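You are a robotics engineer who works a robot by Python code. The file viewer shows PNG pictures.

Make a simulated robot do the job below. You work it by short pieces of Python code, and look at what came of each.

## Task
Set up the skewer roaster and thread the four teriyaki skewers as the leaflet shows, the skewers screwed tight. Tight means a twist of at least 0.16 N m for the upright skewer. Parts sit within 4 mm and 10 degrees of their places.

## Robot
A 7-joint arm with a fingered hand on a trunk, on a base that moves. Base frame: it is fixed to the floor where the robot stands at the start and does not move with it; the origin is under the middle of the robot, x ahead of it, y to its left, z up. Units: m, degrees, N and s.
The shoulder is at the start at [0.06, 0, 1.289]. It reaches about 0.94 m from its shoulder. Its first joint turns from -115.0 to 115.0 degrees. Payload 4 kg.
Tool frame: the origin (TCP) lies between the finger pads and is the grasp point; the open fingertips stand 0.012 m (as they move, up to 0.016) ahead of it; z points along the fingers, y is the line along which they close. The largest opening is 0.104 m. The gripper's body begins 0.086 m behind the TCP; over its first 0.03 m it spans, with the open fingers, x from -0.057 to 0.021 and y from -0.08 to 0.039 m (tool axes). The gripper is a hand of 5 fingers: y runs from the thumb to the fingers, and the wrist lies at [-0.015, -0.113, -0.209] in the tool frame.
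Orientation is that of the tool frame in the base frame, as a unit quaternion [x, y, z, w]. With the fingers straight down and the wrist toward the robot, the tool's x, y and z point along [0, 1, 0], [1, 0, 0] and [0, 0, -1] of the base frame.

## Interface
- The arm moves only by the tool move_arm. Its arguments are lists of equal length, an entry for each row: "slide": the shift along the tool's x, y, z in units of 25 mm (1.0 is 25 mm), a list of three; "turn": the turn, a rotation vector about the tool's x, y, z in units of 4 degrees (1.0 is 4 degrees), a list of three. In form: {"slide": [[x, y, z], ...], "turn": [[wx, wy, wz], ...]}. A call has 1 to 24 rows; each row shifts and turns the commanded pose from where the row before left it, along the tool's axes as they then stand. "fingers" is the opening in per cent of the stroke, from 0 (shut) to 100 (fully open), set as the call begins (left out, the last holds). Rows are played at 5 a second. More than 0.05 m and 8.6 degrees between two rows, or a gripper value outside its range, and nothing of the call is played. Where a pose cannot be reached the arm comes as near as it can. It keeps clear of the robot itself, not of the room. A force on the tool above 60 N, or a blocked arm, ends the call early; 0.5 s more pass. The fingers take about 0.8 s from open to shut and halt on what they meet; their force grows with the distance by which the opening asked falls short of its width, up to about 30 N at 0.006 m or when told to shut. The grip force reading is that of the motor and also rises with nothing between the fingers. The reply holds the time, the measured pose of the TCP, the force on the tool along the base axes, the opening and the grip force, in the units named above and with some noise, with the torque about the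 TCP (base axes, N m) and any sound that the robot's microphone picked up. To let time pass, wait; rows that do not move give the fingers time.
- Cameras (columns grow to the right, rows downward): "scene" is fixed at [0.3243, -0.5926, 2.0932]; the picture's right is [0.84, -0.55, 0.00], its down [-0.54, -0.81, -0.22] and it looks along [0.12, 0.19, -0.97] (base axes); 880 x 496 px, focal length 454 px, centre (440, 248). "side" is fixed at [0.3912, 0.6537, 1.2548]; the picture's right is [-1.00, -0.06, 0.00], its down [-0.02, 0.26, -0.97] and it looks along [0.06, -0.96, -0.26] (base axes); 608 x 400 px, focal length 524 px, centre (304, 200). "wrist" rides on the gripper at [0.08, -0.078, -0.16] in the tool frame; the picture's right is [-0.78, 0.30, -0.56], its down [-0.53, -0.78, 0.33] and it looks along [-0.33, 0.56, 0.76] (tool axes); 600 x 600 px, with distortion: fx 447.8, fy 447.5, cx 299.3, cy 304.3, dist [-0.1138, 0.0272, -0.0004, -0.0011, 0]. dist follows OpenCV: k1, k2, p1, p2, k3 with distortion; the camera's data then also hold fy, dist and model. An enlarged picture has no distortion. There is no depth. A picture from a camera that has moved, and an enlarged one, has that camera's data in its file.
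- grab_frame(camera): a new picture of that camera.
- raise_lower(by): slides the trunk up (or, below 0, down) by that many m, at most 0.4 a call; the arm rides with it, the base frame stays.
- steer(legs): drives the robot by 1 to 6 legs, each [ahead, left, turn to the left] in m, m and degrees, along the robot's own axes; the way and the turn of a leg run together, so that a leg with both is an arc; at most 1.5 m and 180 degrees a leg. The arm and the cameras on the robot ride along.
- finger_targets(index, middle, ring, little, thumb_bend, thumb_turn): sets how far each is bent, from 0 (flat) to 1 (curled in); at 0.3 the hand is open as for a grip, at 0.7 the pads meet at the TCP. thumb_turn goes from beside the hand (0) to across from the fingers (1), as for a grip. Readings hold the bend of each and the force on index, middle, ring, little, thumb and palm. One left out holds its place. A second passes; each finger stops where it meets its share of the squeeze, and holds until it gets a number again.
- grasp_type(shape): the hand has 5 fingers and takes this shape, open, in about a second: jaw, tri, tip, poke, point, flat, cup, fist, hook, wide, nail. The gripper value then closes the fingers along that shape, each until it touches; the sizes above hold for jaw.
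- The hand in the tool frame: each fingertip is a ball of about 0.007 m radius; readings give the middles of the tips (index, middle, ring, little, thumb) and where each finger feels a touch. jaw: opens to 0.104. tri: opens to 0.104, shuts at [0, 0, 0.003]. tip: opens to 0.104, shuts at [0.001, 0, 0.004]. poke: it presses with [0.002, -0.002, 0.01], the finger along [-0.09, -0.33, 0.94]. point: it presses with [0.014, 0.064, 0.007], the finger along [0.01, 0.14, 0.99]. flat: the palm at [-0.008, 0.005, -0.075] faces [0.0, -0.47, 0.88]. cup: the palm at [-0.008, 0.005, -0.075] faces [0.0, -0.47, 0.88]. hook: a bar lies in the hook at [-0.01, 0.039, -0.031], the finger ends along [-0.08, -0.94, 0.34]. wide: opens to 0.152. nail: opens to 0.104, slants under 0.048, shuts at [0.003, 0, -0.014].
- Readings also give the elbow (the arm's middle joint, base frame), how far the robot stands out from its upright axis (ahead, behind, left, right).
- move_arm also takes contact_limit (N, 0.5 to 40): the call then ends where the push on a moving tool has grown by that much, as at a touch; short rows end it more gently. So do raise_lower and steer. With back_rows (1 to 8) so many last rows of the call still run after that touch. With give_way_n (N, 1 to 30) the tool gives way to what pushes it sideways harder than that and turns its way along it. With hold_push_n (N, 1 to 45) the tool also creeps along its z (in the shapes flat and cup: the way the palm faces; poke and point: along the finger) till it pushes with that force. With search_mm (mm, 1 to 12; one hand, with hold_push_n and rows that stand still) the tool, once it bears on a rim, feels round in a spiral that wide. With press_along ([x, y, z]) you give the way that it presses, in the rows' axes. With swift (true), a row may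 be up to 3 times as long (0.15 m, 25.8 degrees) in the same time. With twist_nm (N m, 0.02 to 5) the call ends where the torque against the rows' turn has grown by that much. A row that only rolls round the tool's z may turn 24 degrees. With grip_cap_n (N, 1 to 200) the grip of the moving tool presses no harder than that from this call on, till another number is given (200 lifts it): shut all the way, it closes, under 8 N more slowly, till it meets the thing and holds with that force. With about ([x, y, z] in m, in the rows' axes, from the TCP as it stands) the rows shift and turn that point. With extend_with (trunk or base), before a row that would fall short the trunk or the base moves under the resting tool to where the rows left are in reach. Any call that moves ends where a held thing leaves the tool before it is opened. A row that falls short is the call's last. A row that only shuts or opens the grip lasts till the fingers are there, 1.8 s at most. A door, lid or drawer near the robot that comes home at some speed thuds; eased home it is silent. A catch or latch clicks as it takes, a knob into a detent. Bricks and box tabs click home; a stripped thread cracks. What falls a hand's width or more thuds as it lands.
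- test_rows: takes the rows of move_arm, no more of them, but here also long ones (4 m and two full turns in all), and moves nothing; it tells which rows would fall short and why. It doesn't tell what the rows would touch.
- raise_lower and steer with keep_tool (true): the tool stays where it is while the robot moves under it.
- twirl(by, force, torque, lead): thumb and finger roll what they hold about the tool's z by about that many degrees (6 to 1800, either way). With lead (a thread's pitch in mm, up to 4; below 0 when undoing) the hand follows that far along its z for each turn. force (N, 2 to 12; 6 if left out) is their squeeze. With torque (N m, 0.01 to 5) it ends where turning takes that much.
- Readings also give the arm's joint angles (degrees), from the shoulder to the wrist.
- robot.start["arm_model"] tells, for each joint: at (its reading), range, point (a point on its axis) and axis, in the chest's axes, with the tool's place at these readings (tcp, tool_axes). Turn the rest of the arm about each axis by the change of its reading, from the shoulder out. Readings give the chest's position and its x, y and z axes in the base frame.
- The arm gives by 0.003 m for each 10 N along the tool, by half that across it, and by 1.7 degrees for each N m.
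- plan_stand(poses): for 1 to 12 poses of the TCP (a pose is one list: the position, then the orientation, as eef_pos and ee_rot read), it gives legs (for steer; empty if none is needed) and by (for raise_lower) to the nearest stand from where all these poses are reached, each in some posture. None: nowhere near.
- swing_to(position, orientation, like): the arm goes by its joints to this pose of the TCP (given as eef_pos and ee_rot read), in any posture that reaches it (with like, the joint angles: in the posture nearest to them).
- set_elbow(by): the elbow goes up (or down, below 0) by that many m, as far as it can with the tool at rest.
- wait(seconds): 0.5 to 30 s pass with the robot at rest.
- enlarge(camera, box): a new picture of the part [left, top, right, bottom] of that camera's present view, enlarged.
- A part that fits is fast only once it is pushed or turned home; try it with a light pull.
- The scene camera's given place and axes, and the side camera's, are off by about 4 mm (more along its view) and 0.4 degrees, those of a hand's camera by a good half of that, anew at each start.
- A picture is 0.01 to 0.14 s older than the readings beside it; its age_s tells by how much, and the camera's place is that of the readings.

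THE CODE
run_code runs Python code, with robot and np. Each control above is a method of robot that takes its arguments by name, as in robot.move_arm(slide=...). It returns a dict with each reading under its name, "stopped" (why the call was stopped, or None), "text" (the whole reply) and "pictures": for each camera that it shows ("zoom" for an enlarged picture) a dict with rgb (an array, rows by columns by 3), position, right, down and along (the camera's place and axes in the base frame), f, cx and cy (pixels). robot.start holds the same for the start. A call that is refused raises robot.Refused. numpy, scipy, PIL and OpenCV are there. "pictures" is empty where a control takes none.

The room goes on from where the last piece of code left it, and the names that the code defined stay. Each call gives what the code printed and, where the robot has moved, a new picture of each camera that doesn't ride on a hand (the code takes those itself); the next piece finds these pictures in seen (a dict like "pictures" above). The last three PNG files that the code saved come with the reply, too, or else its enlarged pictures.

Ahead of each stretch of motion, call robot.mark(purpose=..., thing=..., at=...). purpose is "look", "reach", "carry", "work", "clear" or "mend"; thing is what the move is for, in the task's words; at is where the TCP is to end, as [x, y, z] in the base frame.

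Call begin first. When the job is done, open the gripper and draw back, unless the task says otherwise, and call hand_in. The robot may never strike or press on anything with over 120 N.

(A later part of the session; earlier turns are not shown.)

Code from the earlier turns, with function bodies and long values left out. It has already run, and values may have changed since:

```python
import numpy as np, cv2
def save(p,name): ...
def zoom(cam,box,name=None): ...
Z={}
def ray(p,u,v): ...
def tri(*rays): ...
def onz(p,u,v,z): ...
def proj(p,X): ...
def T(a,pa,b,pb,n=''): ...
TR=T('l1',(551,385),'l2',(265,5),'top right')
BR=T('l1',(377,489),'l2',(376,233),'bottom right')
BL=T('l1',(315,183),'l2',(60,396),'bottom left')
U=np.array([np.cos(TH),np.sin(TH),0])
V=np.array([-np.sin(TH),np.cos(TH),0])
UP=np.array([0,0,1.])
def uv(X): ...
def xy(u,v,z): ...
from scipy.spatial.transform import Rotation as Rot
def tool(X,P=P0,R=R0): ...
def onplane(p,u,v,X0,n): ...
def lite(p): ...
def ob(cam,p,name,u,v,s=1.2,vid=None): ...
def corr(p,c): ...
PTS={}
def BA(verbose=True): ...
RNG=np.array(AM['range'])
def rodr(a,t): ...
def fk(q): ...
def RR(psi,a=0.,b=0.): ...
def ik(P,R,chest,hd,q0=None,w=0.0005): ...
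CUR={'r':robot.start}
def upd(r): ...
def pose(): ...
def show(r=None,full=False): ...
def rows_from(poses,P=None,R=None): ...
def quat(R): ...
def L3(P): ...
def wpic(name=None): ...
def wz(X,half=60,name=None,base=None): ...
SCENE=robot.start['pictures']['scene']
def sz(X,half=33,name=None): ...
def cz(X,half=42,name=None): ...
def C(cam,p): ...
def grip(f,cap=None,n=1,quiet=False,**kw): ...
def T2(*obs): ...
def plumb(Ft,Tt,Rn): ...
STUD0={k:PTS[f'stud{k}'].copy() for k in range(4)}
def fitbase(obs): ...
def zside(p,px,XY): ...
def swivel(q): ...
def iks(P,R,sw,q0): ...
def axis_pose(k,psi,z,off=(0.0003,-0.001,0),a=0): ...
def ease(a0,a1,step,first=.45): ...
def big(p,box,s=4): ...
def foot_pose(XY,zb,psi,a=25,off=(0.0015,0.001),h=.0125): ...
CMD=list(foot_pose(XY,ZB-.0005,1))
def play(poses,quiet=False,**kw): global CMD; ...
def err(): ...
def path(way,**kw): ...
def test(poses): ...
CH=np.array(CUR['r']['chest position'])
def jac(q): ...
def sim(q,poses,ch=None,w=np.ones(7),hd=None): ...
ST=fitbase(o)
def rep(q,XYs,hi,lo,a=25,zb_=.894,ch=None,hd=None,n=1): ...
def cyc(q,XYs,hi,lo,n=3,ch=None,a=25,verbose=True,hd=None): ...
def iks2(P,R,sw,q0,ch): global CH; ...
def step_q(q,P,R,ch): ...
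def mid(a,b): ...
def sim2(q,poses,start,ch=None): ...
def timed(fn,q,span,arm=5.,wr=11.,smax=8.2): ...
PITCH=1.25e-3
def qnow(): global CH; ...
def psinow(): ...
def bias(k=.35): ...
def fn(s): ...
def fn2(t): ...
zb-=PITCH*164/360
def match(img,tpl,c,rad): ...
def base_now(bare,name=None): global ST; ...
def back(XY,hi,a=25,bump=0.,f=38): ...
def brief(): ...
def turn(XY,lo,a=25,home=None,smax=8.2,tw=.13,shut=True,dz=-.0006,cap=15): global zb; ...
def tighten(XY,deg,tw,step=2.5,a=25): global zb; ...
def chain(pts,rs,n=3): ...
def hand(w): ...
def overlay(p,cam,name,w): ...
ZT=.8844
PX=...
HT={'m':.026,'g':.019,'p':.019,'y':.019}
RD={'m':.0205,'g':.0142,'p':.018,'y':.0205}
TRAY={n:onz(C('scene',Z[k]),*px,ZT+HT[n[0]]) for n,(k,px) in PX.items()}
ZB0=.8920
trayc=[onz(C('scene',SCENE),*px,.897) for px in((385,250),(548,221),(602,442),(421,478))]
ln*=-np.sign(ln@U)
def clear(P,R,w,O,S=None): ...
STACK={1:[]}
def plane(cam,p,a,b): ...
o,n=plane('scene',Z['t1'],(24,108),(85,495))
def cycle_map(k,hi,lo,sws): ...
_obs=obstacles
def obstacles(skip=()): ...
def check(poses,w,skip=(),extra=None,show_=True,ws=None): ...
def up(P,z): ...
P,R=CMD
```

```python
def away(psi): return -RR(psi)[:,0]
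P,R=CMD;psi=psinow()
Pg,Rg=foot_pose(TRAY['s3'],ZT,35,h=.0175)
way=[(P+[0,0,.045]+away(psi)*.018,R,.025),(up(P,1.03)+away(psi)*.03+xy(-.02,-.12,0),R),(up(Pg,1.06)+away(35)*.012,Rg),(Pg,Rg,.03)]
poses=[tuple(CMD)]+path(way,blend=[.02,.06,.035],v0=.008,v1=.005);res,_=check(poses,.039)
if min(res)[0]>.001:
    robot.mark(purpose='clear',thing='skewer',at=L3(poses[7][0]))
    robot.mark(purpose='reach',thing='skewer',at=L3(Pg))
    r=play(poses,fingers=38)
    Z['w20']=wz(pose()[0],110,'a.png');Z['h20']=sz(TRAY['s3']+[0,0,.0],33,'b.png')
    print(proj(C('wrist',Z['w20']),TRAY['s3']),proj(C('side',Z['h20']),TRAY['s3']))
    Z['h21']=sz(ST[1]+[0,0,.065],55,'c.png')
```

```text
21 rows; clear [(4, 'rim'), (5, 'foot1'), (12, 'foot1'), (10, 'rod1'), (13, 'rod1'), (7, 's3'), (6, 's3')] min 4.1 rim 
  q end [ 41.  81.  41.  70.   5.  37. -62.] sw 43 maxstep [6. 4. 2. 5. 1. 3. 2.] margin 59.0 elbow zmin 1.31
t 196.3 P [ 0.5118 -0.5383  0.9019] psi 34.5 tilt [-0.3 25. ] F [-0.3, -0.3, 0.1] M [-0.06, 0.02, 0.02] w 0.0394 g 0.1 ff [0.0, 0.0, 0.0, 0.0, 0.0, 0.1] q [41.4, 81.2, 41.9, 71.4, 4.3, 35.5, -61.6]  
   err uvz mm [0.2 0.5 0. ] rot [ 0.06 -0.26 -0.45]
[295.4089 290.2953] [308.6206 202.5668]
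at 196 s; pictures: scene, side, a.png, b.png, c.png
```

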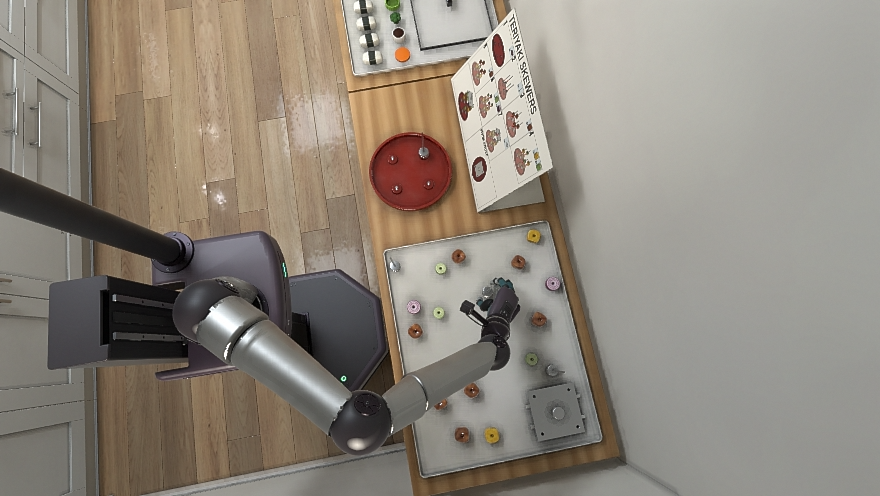

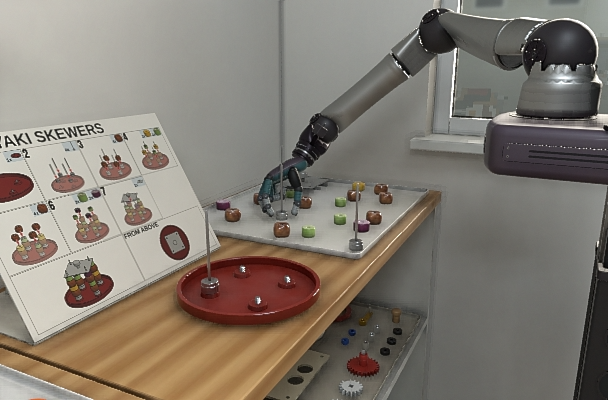

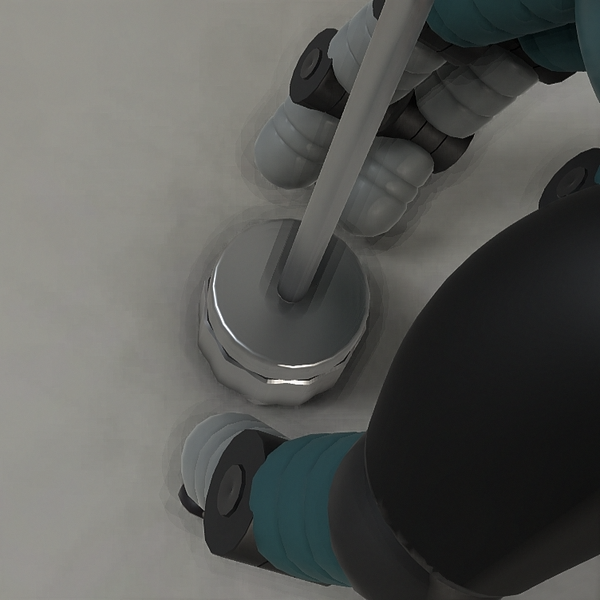

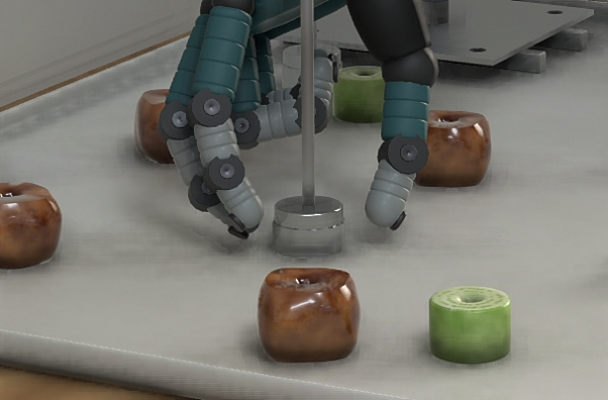

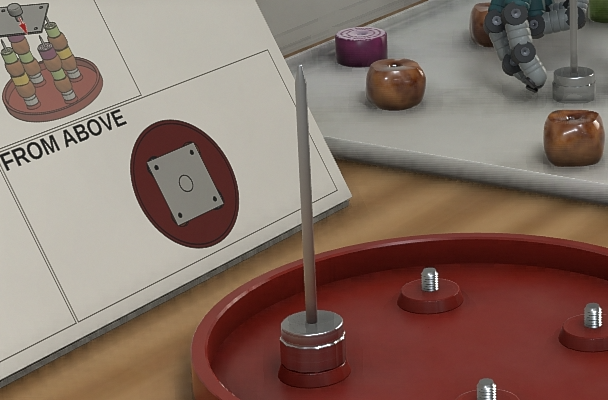

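```python
F,e=T2(('wrist','w20',(290.5,292.5)),('side','h20',(308.5,204.5)));print(F,e,uv(F-TRAY['s3']))
Tp=onz(C('side',Z['h21']),301.5,65,0)  # placeholder for direction
print('tip1 z',zside(Z['h21'],(301.5,65),ST[1]),'foot1 top',zside(Z['h21'],(312,321),ST[1]))
bias()
Pg,Rg=foot_pose(F,ZT,35,h=.0148)
r=play([mid(tuple(CMD),(Pg,Rg)),(Pg,Rg)],fingers=32,quiet=True)
r=grip(0,cap=14)
del TRAY['s3']
def skewer_extra(h,a=25):
    upt=np.array([np.sin(np.radians(a)),0,-np.cos(np.radians(a))]);b=np.array([.0015,.001,0])
    return np.array([[*(b+upt*(z-h)),r_] for z,r_ in[(.009,.014)]+[(z,.003) for z in np.arange(.02,.135,.01)]])
Ph,Rh=foot_pose(ST[2],.9013+.007,85,h=.0148)
way=[(up(Pg,.965),Rg,.025),(xy(.60,-.11,.975),RR(55,25)),(up(Ph,.965),Rh),(Ph,Rh,.015)]
poses=path(way,vmax=.04,blend=[.03,.06,.025],v0=.006,v1=.004,acc=.01);res,_=check(poses,.022,extra=skewer_extra(.0148))
```

```text
[ 0.5119 -0.5365  0.9013] [0.23 0.23] [-0.0004  0.0004 -0.0007]
tip1 z 1.0267635815044907 foot1 top 0.9099674642732161
t 198.5 P [ 0.5107 -0.5378  0.8996] psi 34.6 tilt [-0.6 25.1] F [-0.5, -0.1, 3.8] M [-0.04, -0.03, -0.02] w 0.0221 g 14.1 ff [6.8, 7.8, 0.1, 0.0, 12.0, 0.0] q [41.3, 81.7, 41.9, 71.3, 4.2, 35.2, -61.9]  
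   > mean force: [0.96, 0.15, 3.39]
   > touch: [[0.0066, 0.0129, 0.0033], [-0.0102, 0.0155, 0.006], -, -, [-0.0011, -0.0113, 0.0032]]
17 rows; clear [(11, 'stud2'), (2, 'stud2')] min 2.6 stud2 
  q end [  4.  83.  46.  64.  -5.  50. -64.] sw 48 maxstep [6. 3. 1. 5. 2. 5. 1.] margin 62.0 elbow zmin 1.3
at 198 s; pictures: scene, side
```

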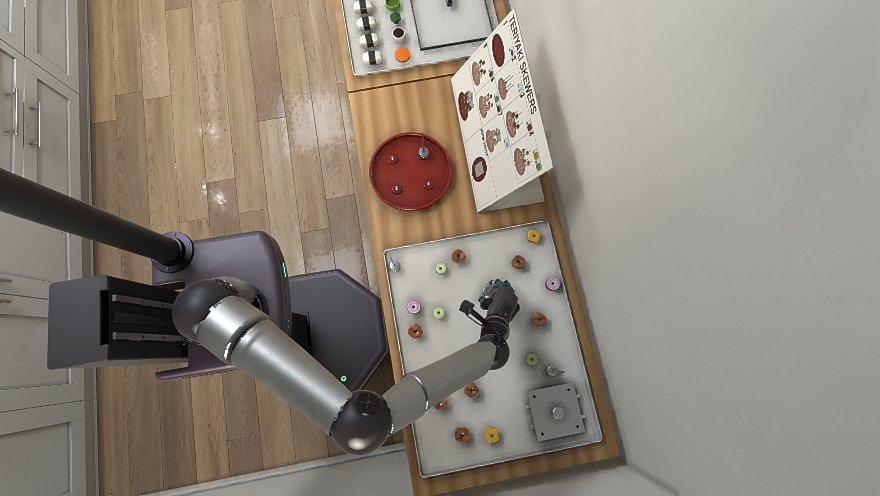

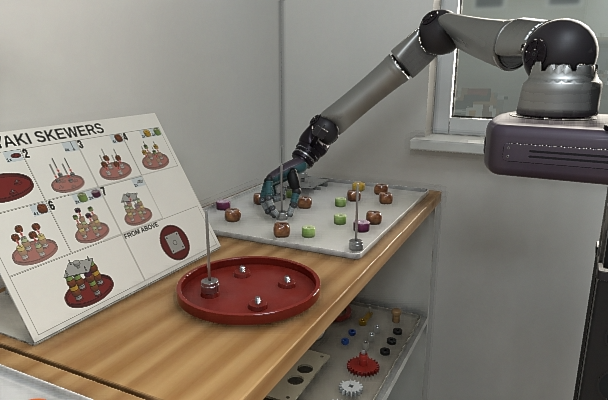

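```python
robot.mark(purpose='carry',thing='skewer',at=L3(Ph))
r=play(poses)
def look_skewer(k):
    P,R=pose()
    Z['wf']=wz(P,90,'a.png');Z['wt']=wz(P+[0,0,.119],60,'b.png');Z['hs']=sz(P+[0,0,.05],55,'c.png')
    return P,R
Pm,Rm=look_skewer(2)
```

```text
t 203.1 P [ 0.5495 -0.1969  0.9231] psi 84.3 tilt [-0.4 24.8] F [0.1, -0.4, -0.6] M [0.01, 0.0, -0.02] w 0.0187 g 14.6 ff [6.5, 6.6, 0.1, 0.0, 12.5, 0.0] q [4.0, 82.6, 46.3, 64.7, -4.6, 49.6, -63.5]  
   > touch: [[0.007, 0.0113, 0.0041], [-0.0083, 0.0136, 0.0037], -, -, [-0.0017, -0.0133, 0.0039]]
   err uvz mm [0.4 0.8 0. ] rot [ 0.24 -0.33 -0.67]
at 203 s; pictures: scene, side, a.png, b.png, c.png
```

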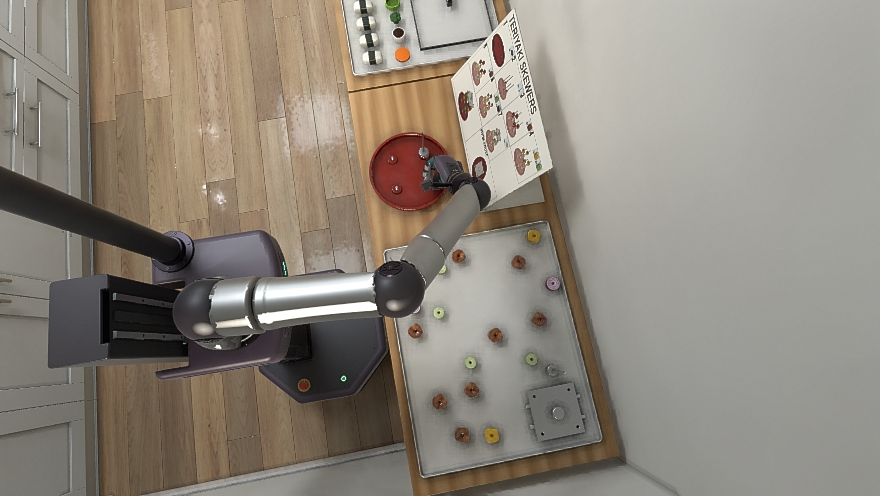

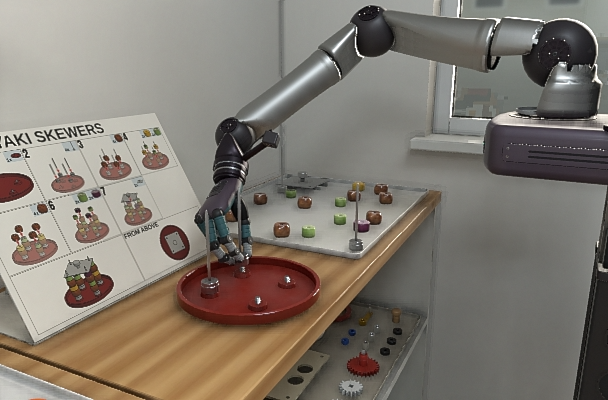

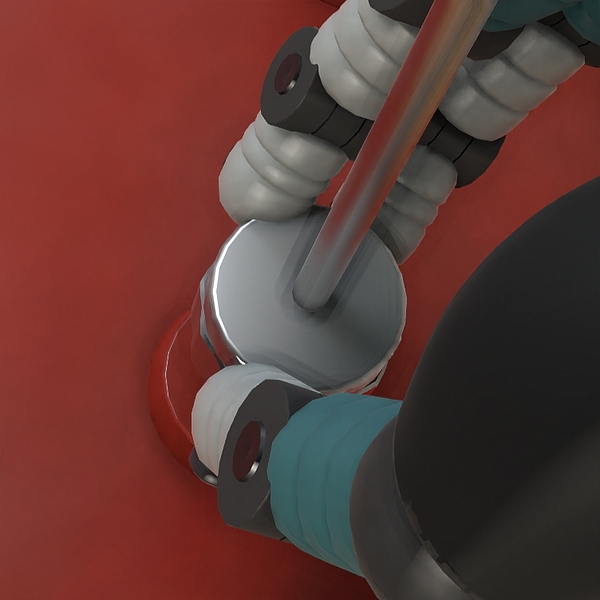

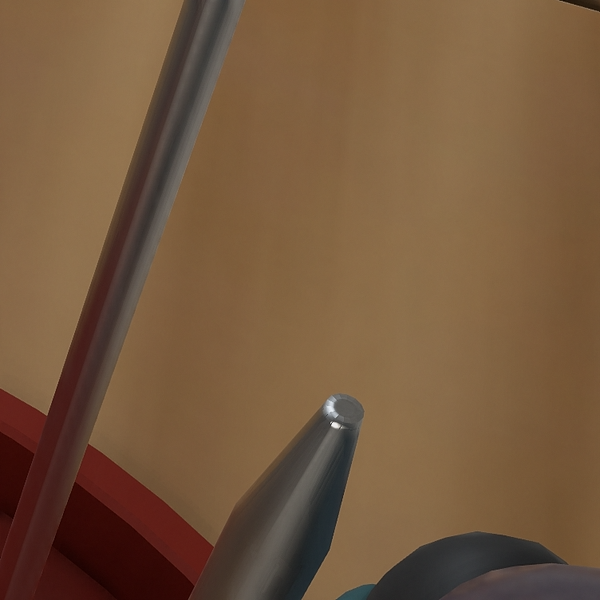

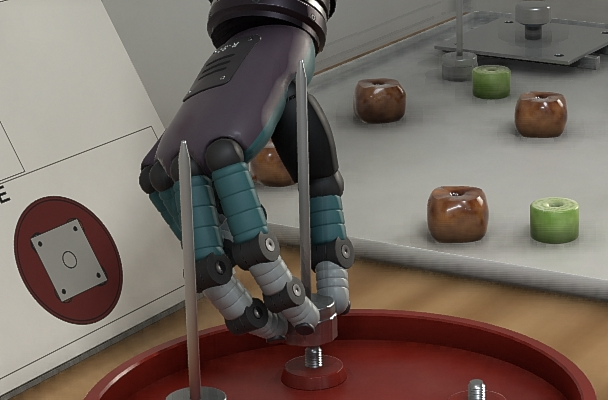

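```python
def skewer_in_hand(pf,pt,pside):
    Tp,e=T2(('wrist','wt',pt),('side','hs',pside))
    o,d=ray(C('wrist',Z['wf']),*pf);b=(Tp-o)@d;t=b+np.sqrt(.1172**2-(np.sum((Tp-o)**2)-b*b));F=o+t*d
    dd=(F-Tp)/.1172;B=F+.017*dd
    print('tip',Tp,e,'lean uv deg',np.degrees(uv(-dd))[:2],'foot in side',proj(C('side',Z['hs']),F))
    return F,Tp,B
F,Tp,B=skewer_in_hand((311,298),(344,408),(302.5,61));print('bottom-stud',uv(B-ST[2])*1000)
Rv=RR(psinow());print('level offset',(Rv.T@(B-Pm))*1000)
```

```text
tip [ 0.5503 -0.202   1.041 ] [0.17 0.17] lean uv deg [ 0.8801 -2.0138] foot in side [307.7692 301.1731]
bottom-stud [2.5768 0.0467 5.6305]
level offset [-0.7116  0.4684 16.2226]
at 203 s; pictures: none, as the robot has not moved
```

```python
def seat_skewer(k,F,Tp,Pm,Rm):
    bias(.5)
    Ft,Tt=tool(F,Pm,Rm),tool(Tp,Pm,Rm)
    Rn,Bt=plumb(Ft,Tt,Rm); Rn=Rn@Rm.T@CMD[1]
    Pn=ST[k]-(Rn@CMD[1].T@Rm)@Bt
    robot.mark(purpose='carry',thing='skewer',at=L3(Pn-[0,0,.004]))
    a=(Pn+[0,0,.003],Rn)
    poses=[mid(tuple(CMD),a),a]+[(Pn+[0,0,z],Rn) for z in(.002,.001,0,-.0012,-.0024,-.0036,-.0048,-.006,-.007)]
    r=play(poses,contact_limit=3.5)
    P,R=pose();print('socket bottom - stud top',uv(P+R@Bt-ST[k])*1000)
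    return Bt
Bt=seat_skewer(2,F,Tp,Pm,Rm)
Pm,Rm=look_skewer(2)
```

```text
t 205.7 P [ 0.5462 -0.1963  0.9141] psi 84.5 tilt [ 1.9 23.9] F [-1.1, -0.6, 1.5] M [-0.02, -0.01, 0.03] w 0.0186 g 13.7 ff [6.6, 6.5, 0.0, 0.1, 13.1, 0.0] q [2.4, 82.2, 44.6, 64.7, -5.5, 48.6, -62.1] STOP stopped in row 11: the force on the tool changed by as much as was asked; the commanded pose now lies on the row's line, as far along as the tool got
   > touch: [[0.007, 0.0099, 0.0037], [-0.0082, 0.0137, 0.0043], -, -, [0.0008, -0.0137, 0.004]]
   err uvz mm [0. 0. 0.] rot [0. 0. 0.]
socket bottom - stud top [-0.4726 -1.4041 -3.3611]
at 206 s; pictures: scene, side, a.png, b.png, c.png
```

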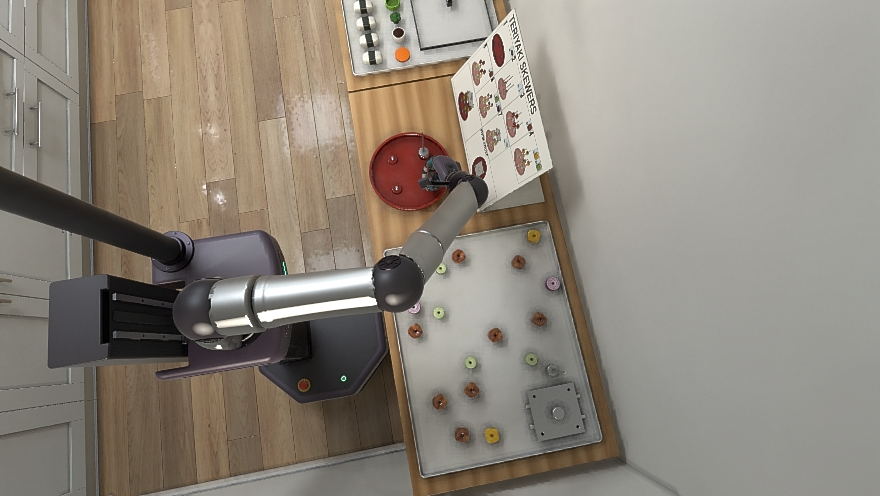

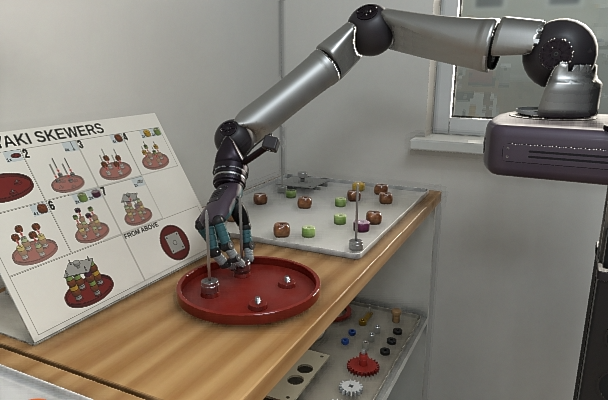

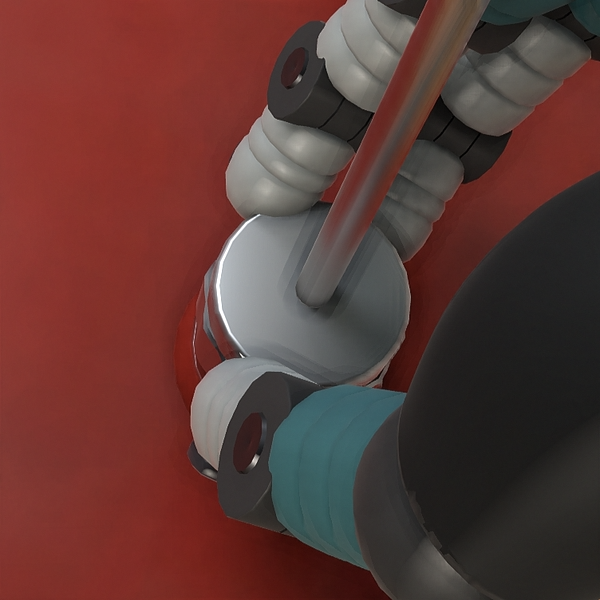

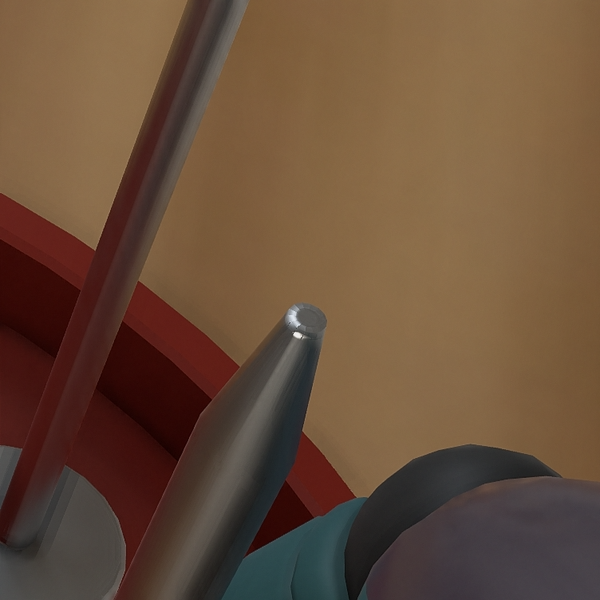

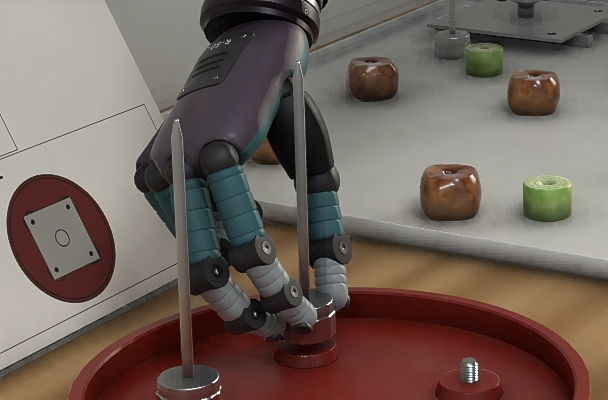

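```python
F,Tp,B=skewer_in_hand((314,293),(306.5,318),(299,63));print('bottom-stud',uv(B-ST[2])*1000)
def first_turn(k,lo,push=.0012):
    global zb
    hi=psinow();P,R=CMD[0].copy(),CMD[1].copy();c=ST[k]
    def fn(s):
        Rz=Rot.from_euler('z',(lo-hi)*s,degrees=True).as_matrix()
        return c+Rz@(P-c)-UP*(push*min(1,s*6)+PITCH*(hi-lo)*s/360),Rz@R
    ss,qs=timed(fn,qnow(),hi-lo);poses=[fn(s) for s in ss]
    res,_=check(poses,.022,skip=(f'foot{k}',))
    assert min(res)[0]>.002
    robot.mark(purpose='work',thing='skewer',at=L3(poses[-1][0]))
    r=play(poses,twist_nm=.13,quiet=True);zb=.8977-PITCH*(hi-psinow())/360;print('turn',end=' ');brief();return r
r=first_turn(2,-92)
base_now([0,3],'a.png')
Pm,Rm=look_skewer(2)
```

```text
tip [ 0.5477 -0.1952  1.0313] [0.15 0.15] lean uv deg [-0.2436  0.262 ] foot in side [305.6508 299.7679]
bottom-stud [-0.0045 -0.1158 -4.1303]
24 rows; clear [(14, 'rim'), (12, 'rim'), (11, 'rim'), (11, 'rim'), (11, 'rim'), (10, 'rim'), (10, 'rim'), (10, 'rim'), (11, 'rim'), (11, 'rim'), (12, 'rim'), (13, 'rim')] min 10.8 rim 
  q end [-23.  84.  50.  70.  91. -92.  10.] sw 53 maxstep [2. 2. 1. 5. 6. 8. 4.] margin 23.0 elbow zmin 1.3
turn t 210.8 psi -92 F [0.8, -2.5, 3.6] Mz 0.03 err [ 2.  -1.   0.4] q [-24.  83.  48.  69.  93. -91.  10.] sw 50 elbow z 1.3018  
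0 ['side']; 3 ['side']; base shift uv mm [-1.4 -0.8] turn -0.42 res [0.04, 0.04]
at 211 s; pictures: scene, side, a.png, b.png, c.png
```

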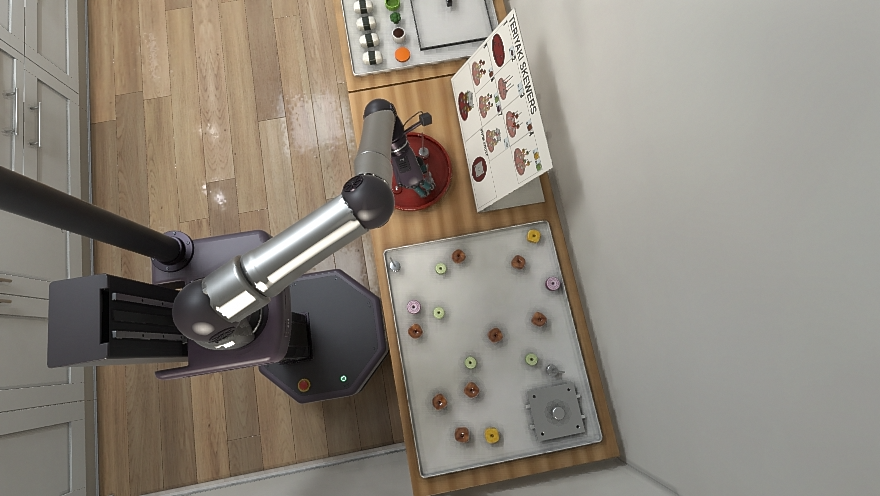

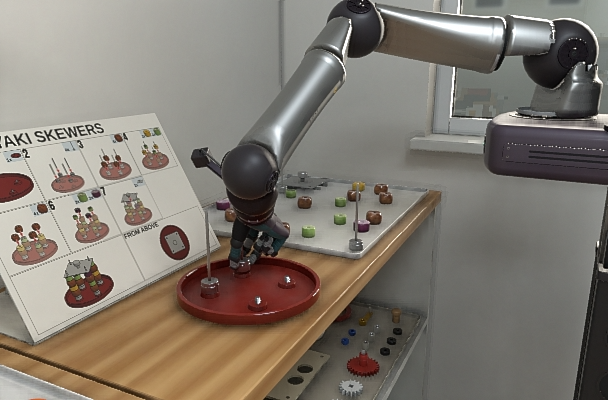

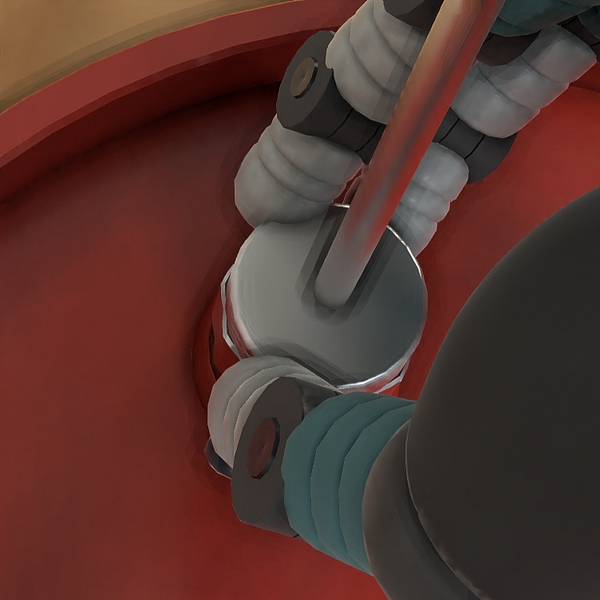

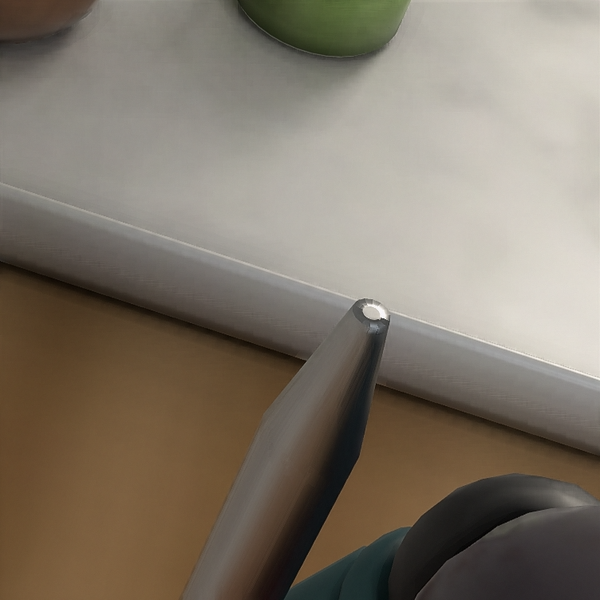

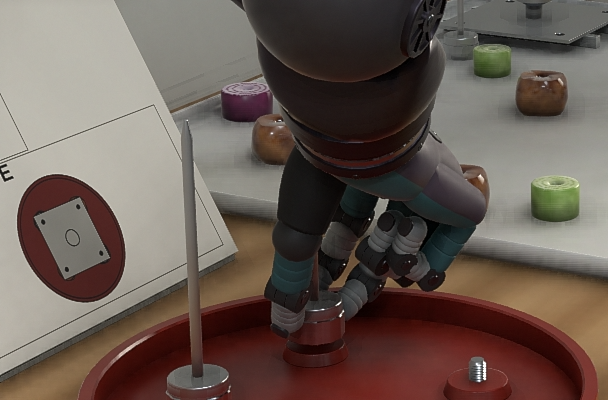

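```python
def backfn(XY,lo,hi,a,bump,P0_,R0_):
    def fn(s):
        P,R=foot_pose(XY,zb+(.002+max(bump,0)*.0005)*np.sin(np.pi*s)**.5,lo+(hi-lo)*s,a+bump*np.sin(np.pi*s)**2);k=max(0,1-s*6)
        return P+P0_*k,Rot.from_rotvec(R0_*k).as_matrix()@R
    return fn
def back(k,hi,lo_next,a=25,f=35,sw_want=62):
    XY=ST[k][:2];lo=np.degrees(np.arctan2(CMD[1][:,1]@V,CMD[1][:,1]@U))
    if lo>hi: lo-=360
    Pq,Rq=foot_pose(XY,zb,lo,a);P0_=CMD[0]-Pq;R0_=Rot.from_matrix(CMD[1]@Rq.T).as_rotvec();q=qnow();best=None
    for bump in(0,-1.5,-3,2,4,6):
        fn=backfn(XY,lo,hi,a,bump,P0_,R0_);ss,qs=timed(fn,q,hi-lo,arm=6.5,wr=14,smax=8.3);poses=[fn(s) for s in ss]
        q1=sim2(q,poses,tuple(CMD))[-1];q2=sim2(q1,[foot_pose(XY,zb,p,a) for p in ease(hi,lo_next,8,.55)],poses[-1])[-1]
        c=min(check(poses,.037,skip=(f'foot{k}',),show_=False)[0])
        cost=abs(swivel(q2)-sw_want)+abs(bump)*1.2+(100 if c[0]<.002 else 0)
        if best is None or cost<best[0]: best=(cost,bump,poses,c,swivel(q2))
        if bump==0 and cost<9: break
    assert best[3][0]>.001,best[3]
    r=play([tuple(CMD)]+best[2],fingers=f,quiet=True);bias(.25)
    print('back',len(best[2]),'bump',best[1],'clr %.0f'%(best[3][0]*1000),end=' ');brief();return r
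def strokes(k,hi,lo,n,bare,**kw):
    global TOT
    for i in range(n):
        r=back(k,hi,lo)
        if r['stopped']: return r
        r=turn(ST[k][:2].copy(),lo,**kw);TOT+=hi-psinow()
        if len(bare)>=2: base_now(bare)
        if r['stopped']: return r
    return r
STACK={1:[],2:[]};TOT=177
r=strokes(2,88,-92,6,[0,3]);print(TOT,zb)
Z['hs']=sz(ST[2]+[0,0,.01],33,'a.png')
```

```text
back 23 bump -3 clr 8 t 217.6 psi 88 F [0.5, 0.4, 0.0] Mz 0.01 err [ 0.2  0.7 -0.7] q [  4.  86.  50.  61. -11.  53. -63.] sw 52 elbow z 1.2801  
turn 24 t 224.4 psi -92 F [0.2, -2.2, -0.6] Mz -0.01 err [ 0.7 -1.1 -0.7] q [-23.  86.  53.  69.  88. -96.  11.] sw 56 elbow z 1.2809  
0 ['side']; 3 ['side']; base shift uv mm [-1.4 -0.8] turn -0.43 res [0.03, 0.03]
back 23 bump 0 clr 7 t 230.4 psi 88 F [-0.2, 0.3, -0.3] Mz -0.02 err [ 0.5  0.9 -0.5] q [  4.  88.  52.  60. -14.  54. -62.] sw 55 elbow z 1.2725  
turn 24 t 236.9 psi -92 F [-0.6, -2.6, 0.7] Mz -0.02 err [ 0.2 -0.8 -0.1] q [-24.  87.  52.  68.  87. -95.  11.] sw 56 elbow z 1.2814  
0 ['side']; 3 ['side']; base shift uv mm [-1.4 -0.8] turn -0.43 res [0.02, 0.02]
back 23 bump 0 clr 7 t 242.9 psi 88 F [0.4, 0.5, -0.4] Mz 0.02 err [ 0.1 -0.4  0.6] q [  5.  89.  53.  60. -16.  54. -61.] sw 57 elbow z 1.2761  
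turn 24 t 249.6 psi -92 F [1.9, -1.5, 1.6] Mz -0.01 err [-0.9 -1.1 -0.7] q [-24.  87.  51.  68.  88. -94.  11.] sw 54 elbow z 1.2856  
0 ['side']; 3 ['side']; base shift uv mm [-1.4 -0.8] turn -0.44 res [0.01, 0.01]
back 23 bump -3 clr 7 t 255.6 psi 88 F [0.2, -0.2, -1.7] Mz 0.05 err [-1.2 -1.1 -0.2] q [  3.  88.  49.  60. -11.  53. -64.] sw 52 elbow z 1.2816  
turn 24 t 262.2 psi -92 F [5.5, -1.8, 2.0] Mz 0.01 err [-0.2 -0.7 -1. ] q [-22.  90.  56.  68.  82. -98.  11.] sw 61 elbow z 1.2687  
0 ['side']; 3 ['side']; base shift uv mm [-1.4 -0.8] turn -0.45 res [0.0, 0.0]
back 23 bump 0 clr 6 t 268.6 psi 88 F [0.0, 0.5, 0.1] Mz -0.01 err [ 0.  -0.7 -1.4] q [  4.  89.  52.  60. -15.  53. -62.] sw 55 elbow z 1.273  
turn 24 t 275.2 psi -92 F [4.5, -1.7, 0.5] Mz 0.01 err [-0.3 -2.1 -1.6] q [-23.  89.  54.  68.  85. -97.  11.] sw 59 elbow z 1.2717  
0 ['side']; 3 ['side']; base shift uv mm [-2.  -0.9] turn -0.69 res [0.07, 0.07]
back 23 bump 0 clr 5 t 281.5 psi 88 F [-0.2, 0.3, -0.1] Mz 0.0 err [-2.2 -1.6 -1.4] q [  5.  88.  52.  61. -15.  53. -62.] sw 56 elbow z 1.2728  
turn 24 t 288.2 psi -92 F [5.8, -1.9, 1.1] Mz 0.02 err [ 1.2 -2.1 -1.3] q [-23.  87.  53.  69.  87. -96.  11.] sw 56 elbow z 1.2774  
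0 ['side']; 3 ['side']; base shift uv mm [-2.1 -1.8] turn -0.98 res [0.08, 0.08]
1255.9031504868685 0.8933411978408105
at 288 s; pictures: scene, side, a.png
```

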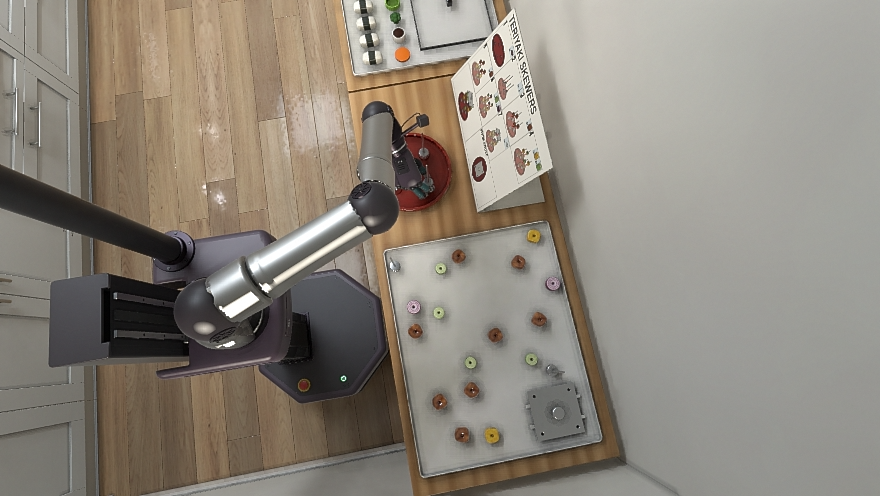

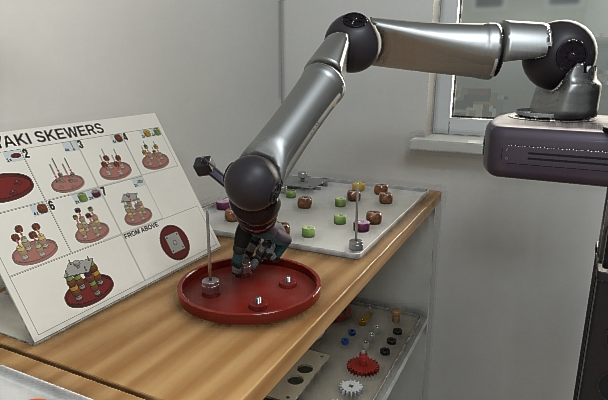

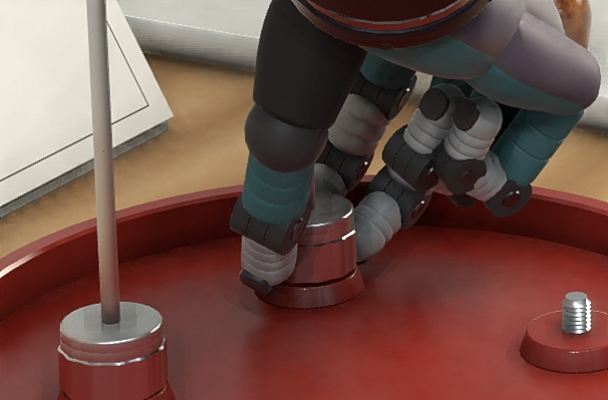

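```python
_bias=bias
def bias(k=.35): _bias(max(k,.55))
def finish(k,hi,lo,bare,home=None):
    global TOT
    for i in range(3):
        r=strokes(k,hi,lo,1,bare,smax=6.5,tw=.12,home=home if i==0 else None)
        if r['stopped']: break
    return r
r=finish(2,88,-92,[0,3],home=ST[2]+(STUD0[2]-ST[2])*.6);print(TOT);show()
Z['hs']=sz(ST[2]+[0,0,.01],33,'a.png')
```

```text
back 23 bump 0 clr 5 t 295.1 psi 88 F [-0.4, 0.0, -0.4] Mz -0.02 err [-0.2 -0.4 -1.2] q [  5.  88.  52.  62. -15.  53. -62.] sw 56 elbow z 1.2684  
turn 29 t 302.5 psi -92 F [2.7, -2.5, 0.2] Mz 0.12 err [ 0.  -0.7 -2. ] q [-25.  85.  49.  68.  90. -94.  11.] sw 52 elbow z 1.2854  
0 ['side']; 3 ['side']; base shift uv mm [-1.4 -1.3] turn -0.67 res [0.1, 0.1]
back 23 bump -3 clr 4 t 308.4 psi 88 F [0.7, -0.2, -0.3] Mz 0.03 err [-0.7  0.4 -0.4] q [  4.  87.  51.  62. -13.  53. -62.] sw 54 elbow z 1.2763  
turn 29 t 310.9 psi 72 F [-2.5, 2.5, 0.5] Mz 0.08 err [0. 0. 0.] q [ 10.  84.  49.  74. -10.  36. -53.] sw 52 elbow z 1.2968 stopped in row 5: the torque grew by the amount asked; the commanded pose is now the measured one 
0 ['scene', 'side']; 3 ['scene', 'side']; base shift uv mm [-1.4 -1.3] turn -0.73 res [0.03, 0.03]
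1452.2861509779468
t 310.9 P [ 0.5444 -0.1961  0.9043] psi 71.6 tilt [-0.3 25.1] F [-2.5, 2.5, 0.5] M [0.03, -0.01, 0.08] w 0.0206 g 14.9 ff [6.6, 7.0, 0.1, 0.1, 10.6, 0.0] q [9.5, 83.8, 49.2, 73.6, -9.7, 35.6, -53.3] STOP stopped in row 5: the torque grew by the amount asked; the commanded pose is now the measured one
   > touch: [[0.0066, 0.0112, 0.0032], [-0.009, 0.0145, 0.0043], -, -, [-0.0018, -0.0116, 0.0014]]
at 311 s; pictures: scene, side, a.png
```

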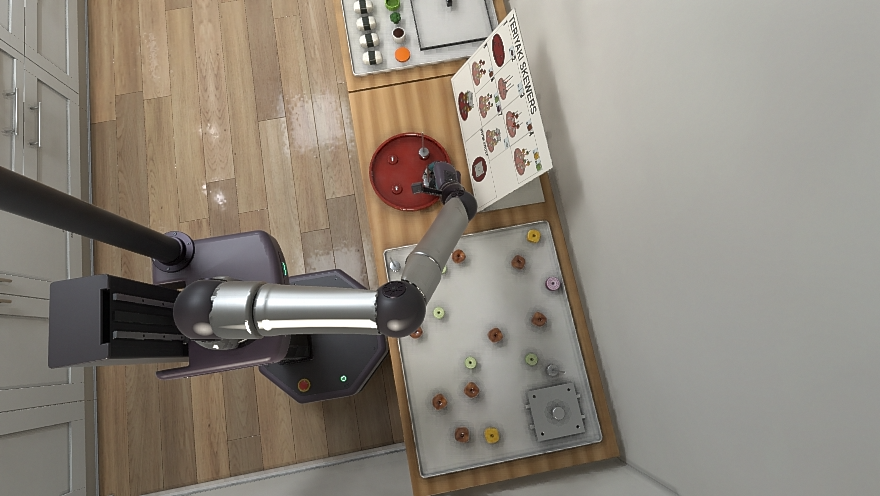

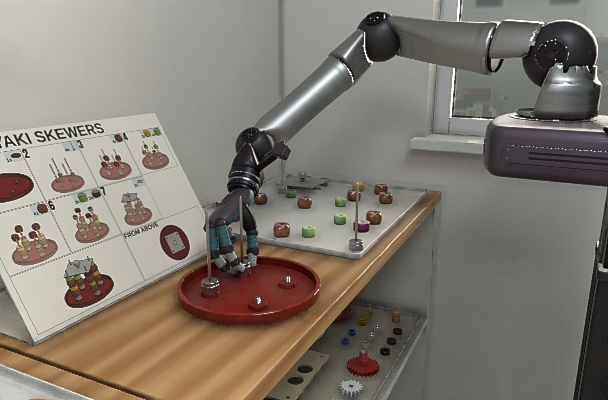

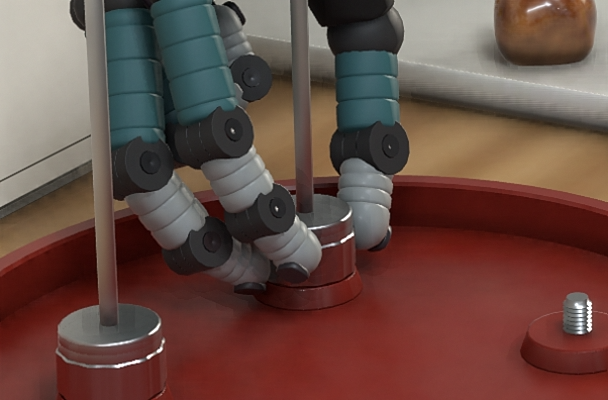

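```python
r=tighten(ST[2][:2],60,.15)
r=upd(robot.wait(seconds=.5));print(r['moment'],r['mean force'],r['finger forces'])
base_now([0,3]);Z['hs']=sz(ST[2]+[0,0,.01],33,'a.png')
```

```text
tighten t 313.6 psi 57 F [-1.4, 3.6, 0.7] Mz 0.16 err [0. 0. 0.] q [ 11.  80.  47.  83.  -6.  20. -45.] sw 49 elbow z 1.3173 stopped in row 8: the torque grew by the amount asked; the commanded pose is now the measured one 
[0.01, -0.07, 0.18] [-1.5, 1.98, -0.19] [9.5, 10.9, 0.0, 0.0, 17.5, 0.0]
0 ['scene', 'side']; 3 ['scene', 'side']; base shift uv mm [ 0.4 -2.5] turn -0.94 res [0.02, 0.02]
at 314 s; pictures: scene, side, a.png
```

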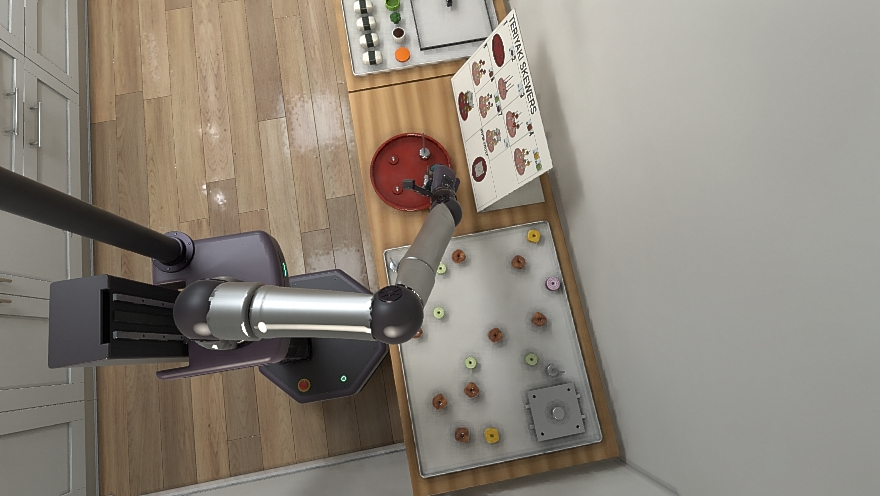

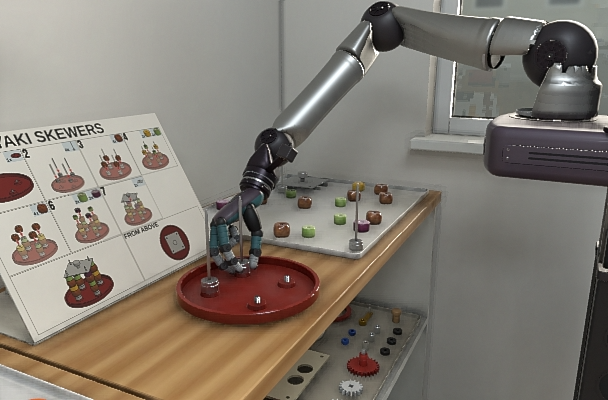

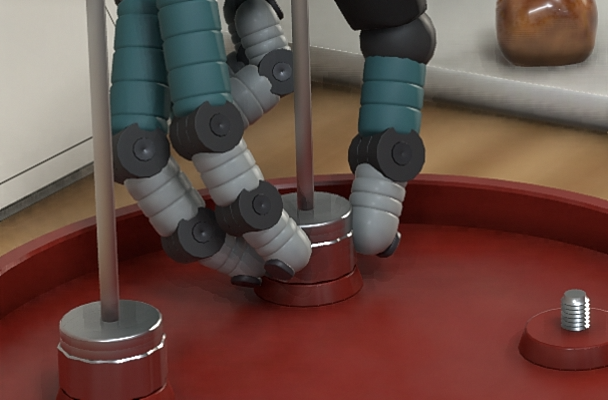

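```python
def tighten(k,deg,tw,step=2.,push=.0025,relax=True):
    P,R=CMD[0].copy(),CMD[1].copy();c=ST[k];f=np.array(CUR['r'].get('mean force') or CUR['r']['ft_force']);d=np.array([f[0],f[1],0])*.0003*relax
    poses=[]
    for i in range(0,int(deg/step)+1):
        Rz=Rot.from_euler('z',-step*i,degrees=True).as_matrix();t=min(1,(i+1)/2)
        poses.append((c+Rz@(P-c)+(d-UP*push)*t,Rz@R))
    r=play(poses,twist_nm=tw,grip_cap_n=22,quiet=True);print('tighten',end=' ');brief()
    ms=[r['moment'][2]]
    r=upd(robot.wait(seconds=.5));print(r['moment'],r['mean force'],r['finger forces']);return r
r=tighten(2,24,.075)
base_now([0,3]);Z['hs']=sz(ST[2]+[0,0,.01],33,'a.png')
```

```text
tighten t 317.3 psi 33 F [5.2, 5.0, 3.0] Mz 0.04 err [3.4 1.9 2.2] q [  9.  75.  41.  95.   4.  -7. -32.] sw 43 elbow z 1.3491  
[-0.1, -0.2, -0.02] [4.89, 6.43, 4.19] [0.1, 9.3, 0.1, 0.0, 3.5, 0.0]
0 ['scene', 'side']; 3 ['scene', 'side']; base shift uv mm [  0.1 -12.3] turn -3.75 res [0.11, 0.11]
at 318 s; pictures: scene, side, a.png
```

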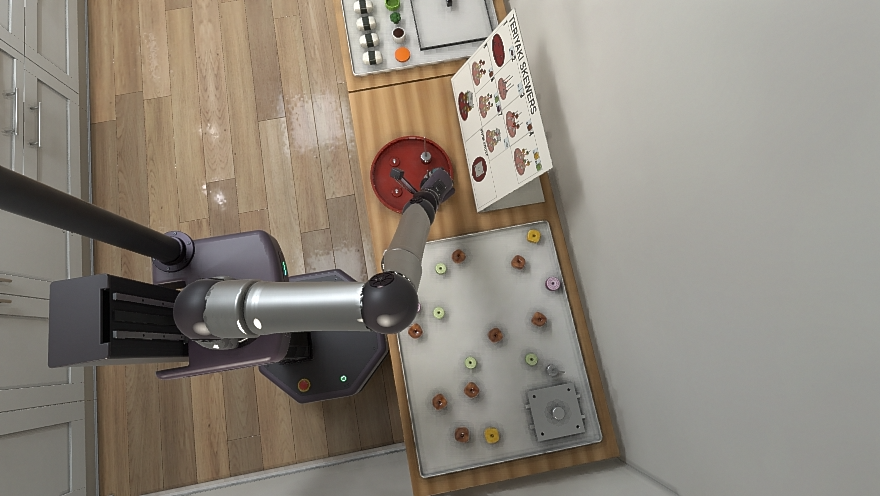

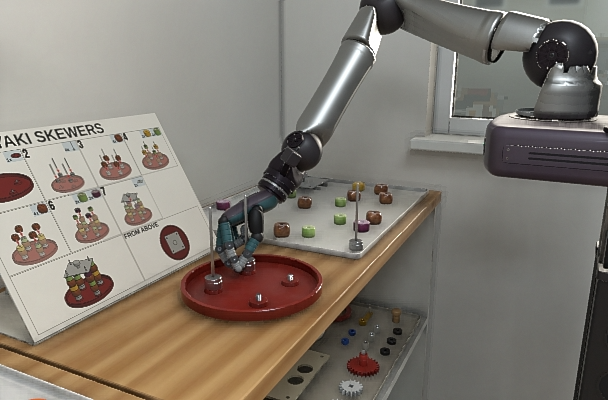

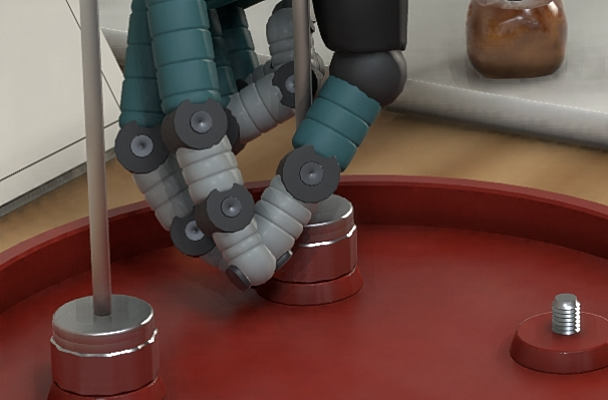

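```python
show(full=True)
P,R=pose();Rv=RR(psinow())
print('foot in level frame',Rv.T@(up(ST[2],.909)-P),'tip in tool',tool(up(ST[2],1.0265),P,R))
Z['wf']=wz(P,130,'a.png');wpic('b.png');Z['hs']=sz(ST[2]+[0,0,.06],60,'c.png')
```

```text
t 317.9 P [ 0.5485 -0.1935  0.9034] psi 32.6 tilt [-0.3 24.8] F [4.6, 6.1, 4.1] M [-0.1, -0.2, -0.02] w 0.0021 g 21.9 ff [0.1, 9.3, 0.1, 0.0, 3.5, 0.0] q [8.8, 74.8, 41.3, 95.4, 3.6, -7.2, -31.9]  
time_s: 317.9
eef_pos: [0.5485, -0.1935, 0.9034]
ee_rot: [0.636, 0.741, 0.142, -0.161]
ft_force: [4.6, 6.1, 4.1]
mean force: [4.89, 6.43, 4.19]
moment: [-0.1, -0.2, -0.02]
width: 0.0021
gripper_force: 21.9
shape: tri
bend: [0.69, 0.7, 1.0, 1.0, 0.72, 0.99]
finger forces: [0.1, 9.3, 0.1, 0.0, 3.5, 0.0]
fingertips: [[0.0107, 0.006, 0.0044], [-0.01, 0.0086, 0.0031], [-0.0242, -0.0046, -0.0656], [-0.0373, -0.0059, -0.0706], [0.0083, 0.0019, -0.002]]
touch: [-, [-0.0108, 0.004, 0.0029], -, -, [0.0005, -0.01, -0.0308]]
joint angles: [8.8, 74.8, 41.3, 95.4, 3.6, -7.2, -31.9]
elbow: [0.295, -0.4834, 1.3491]
trunk travel left (down, up): [-0.838, 0.152]
robot x, y, heading: [-0.0429, -0.2767, -24.1]
stands out: [0.578, 0.276, 0.344, 0.276]
chest position: [-0.0426, -0.2753, 1.259]
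chest axes: [[0.9123, -0.4096, -0.0018], [0.4096, 0.9123, -0.0016], [0.0023, 0.0007, 1.0]]
foot in level frame [-0.0134 -0.0094 -0.0056] tip in tool [ 0.0395 -0.0087 -0.1174]
at 318 s; pictures: a.png, b.png, c.png
```

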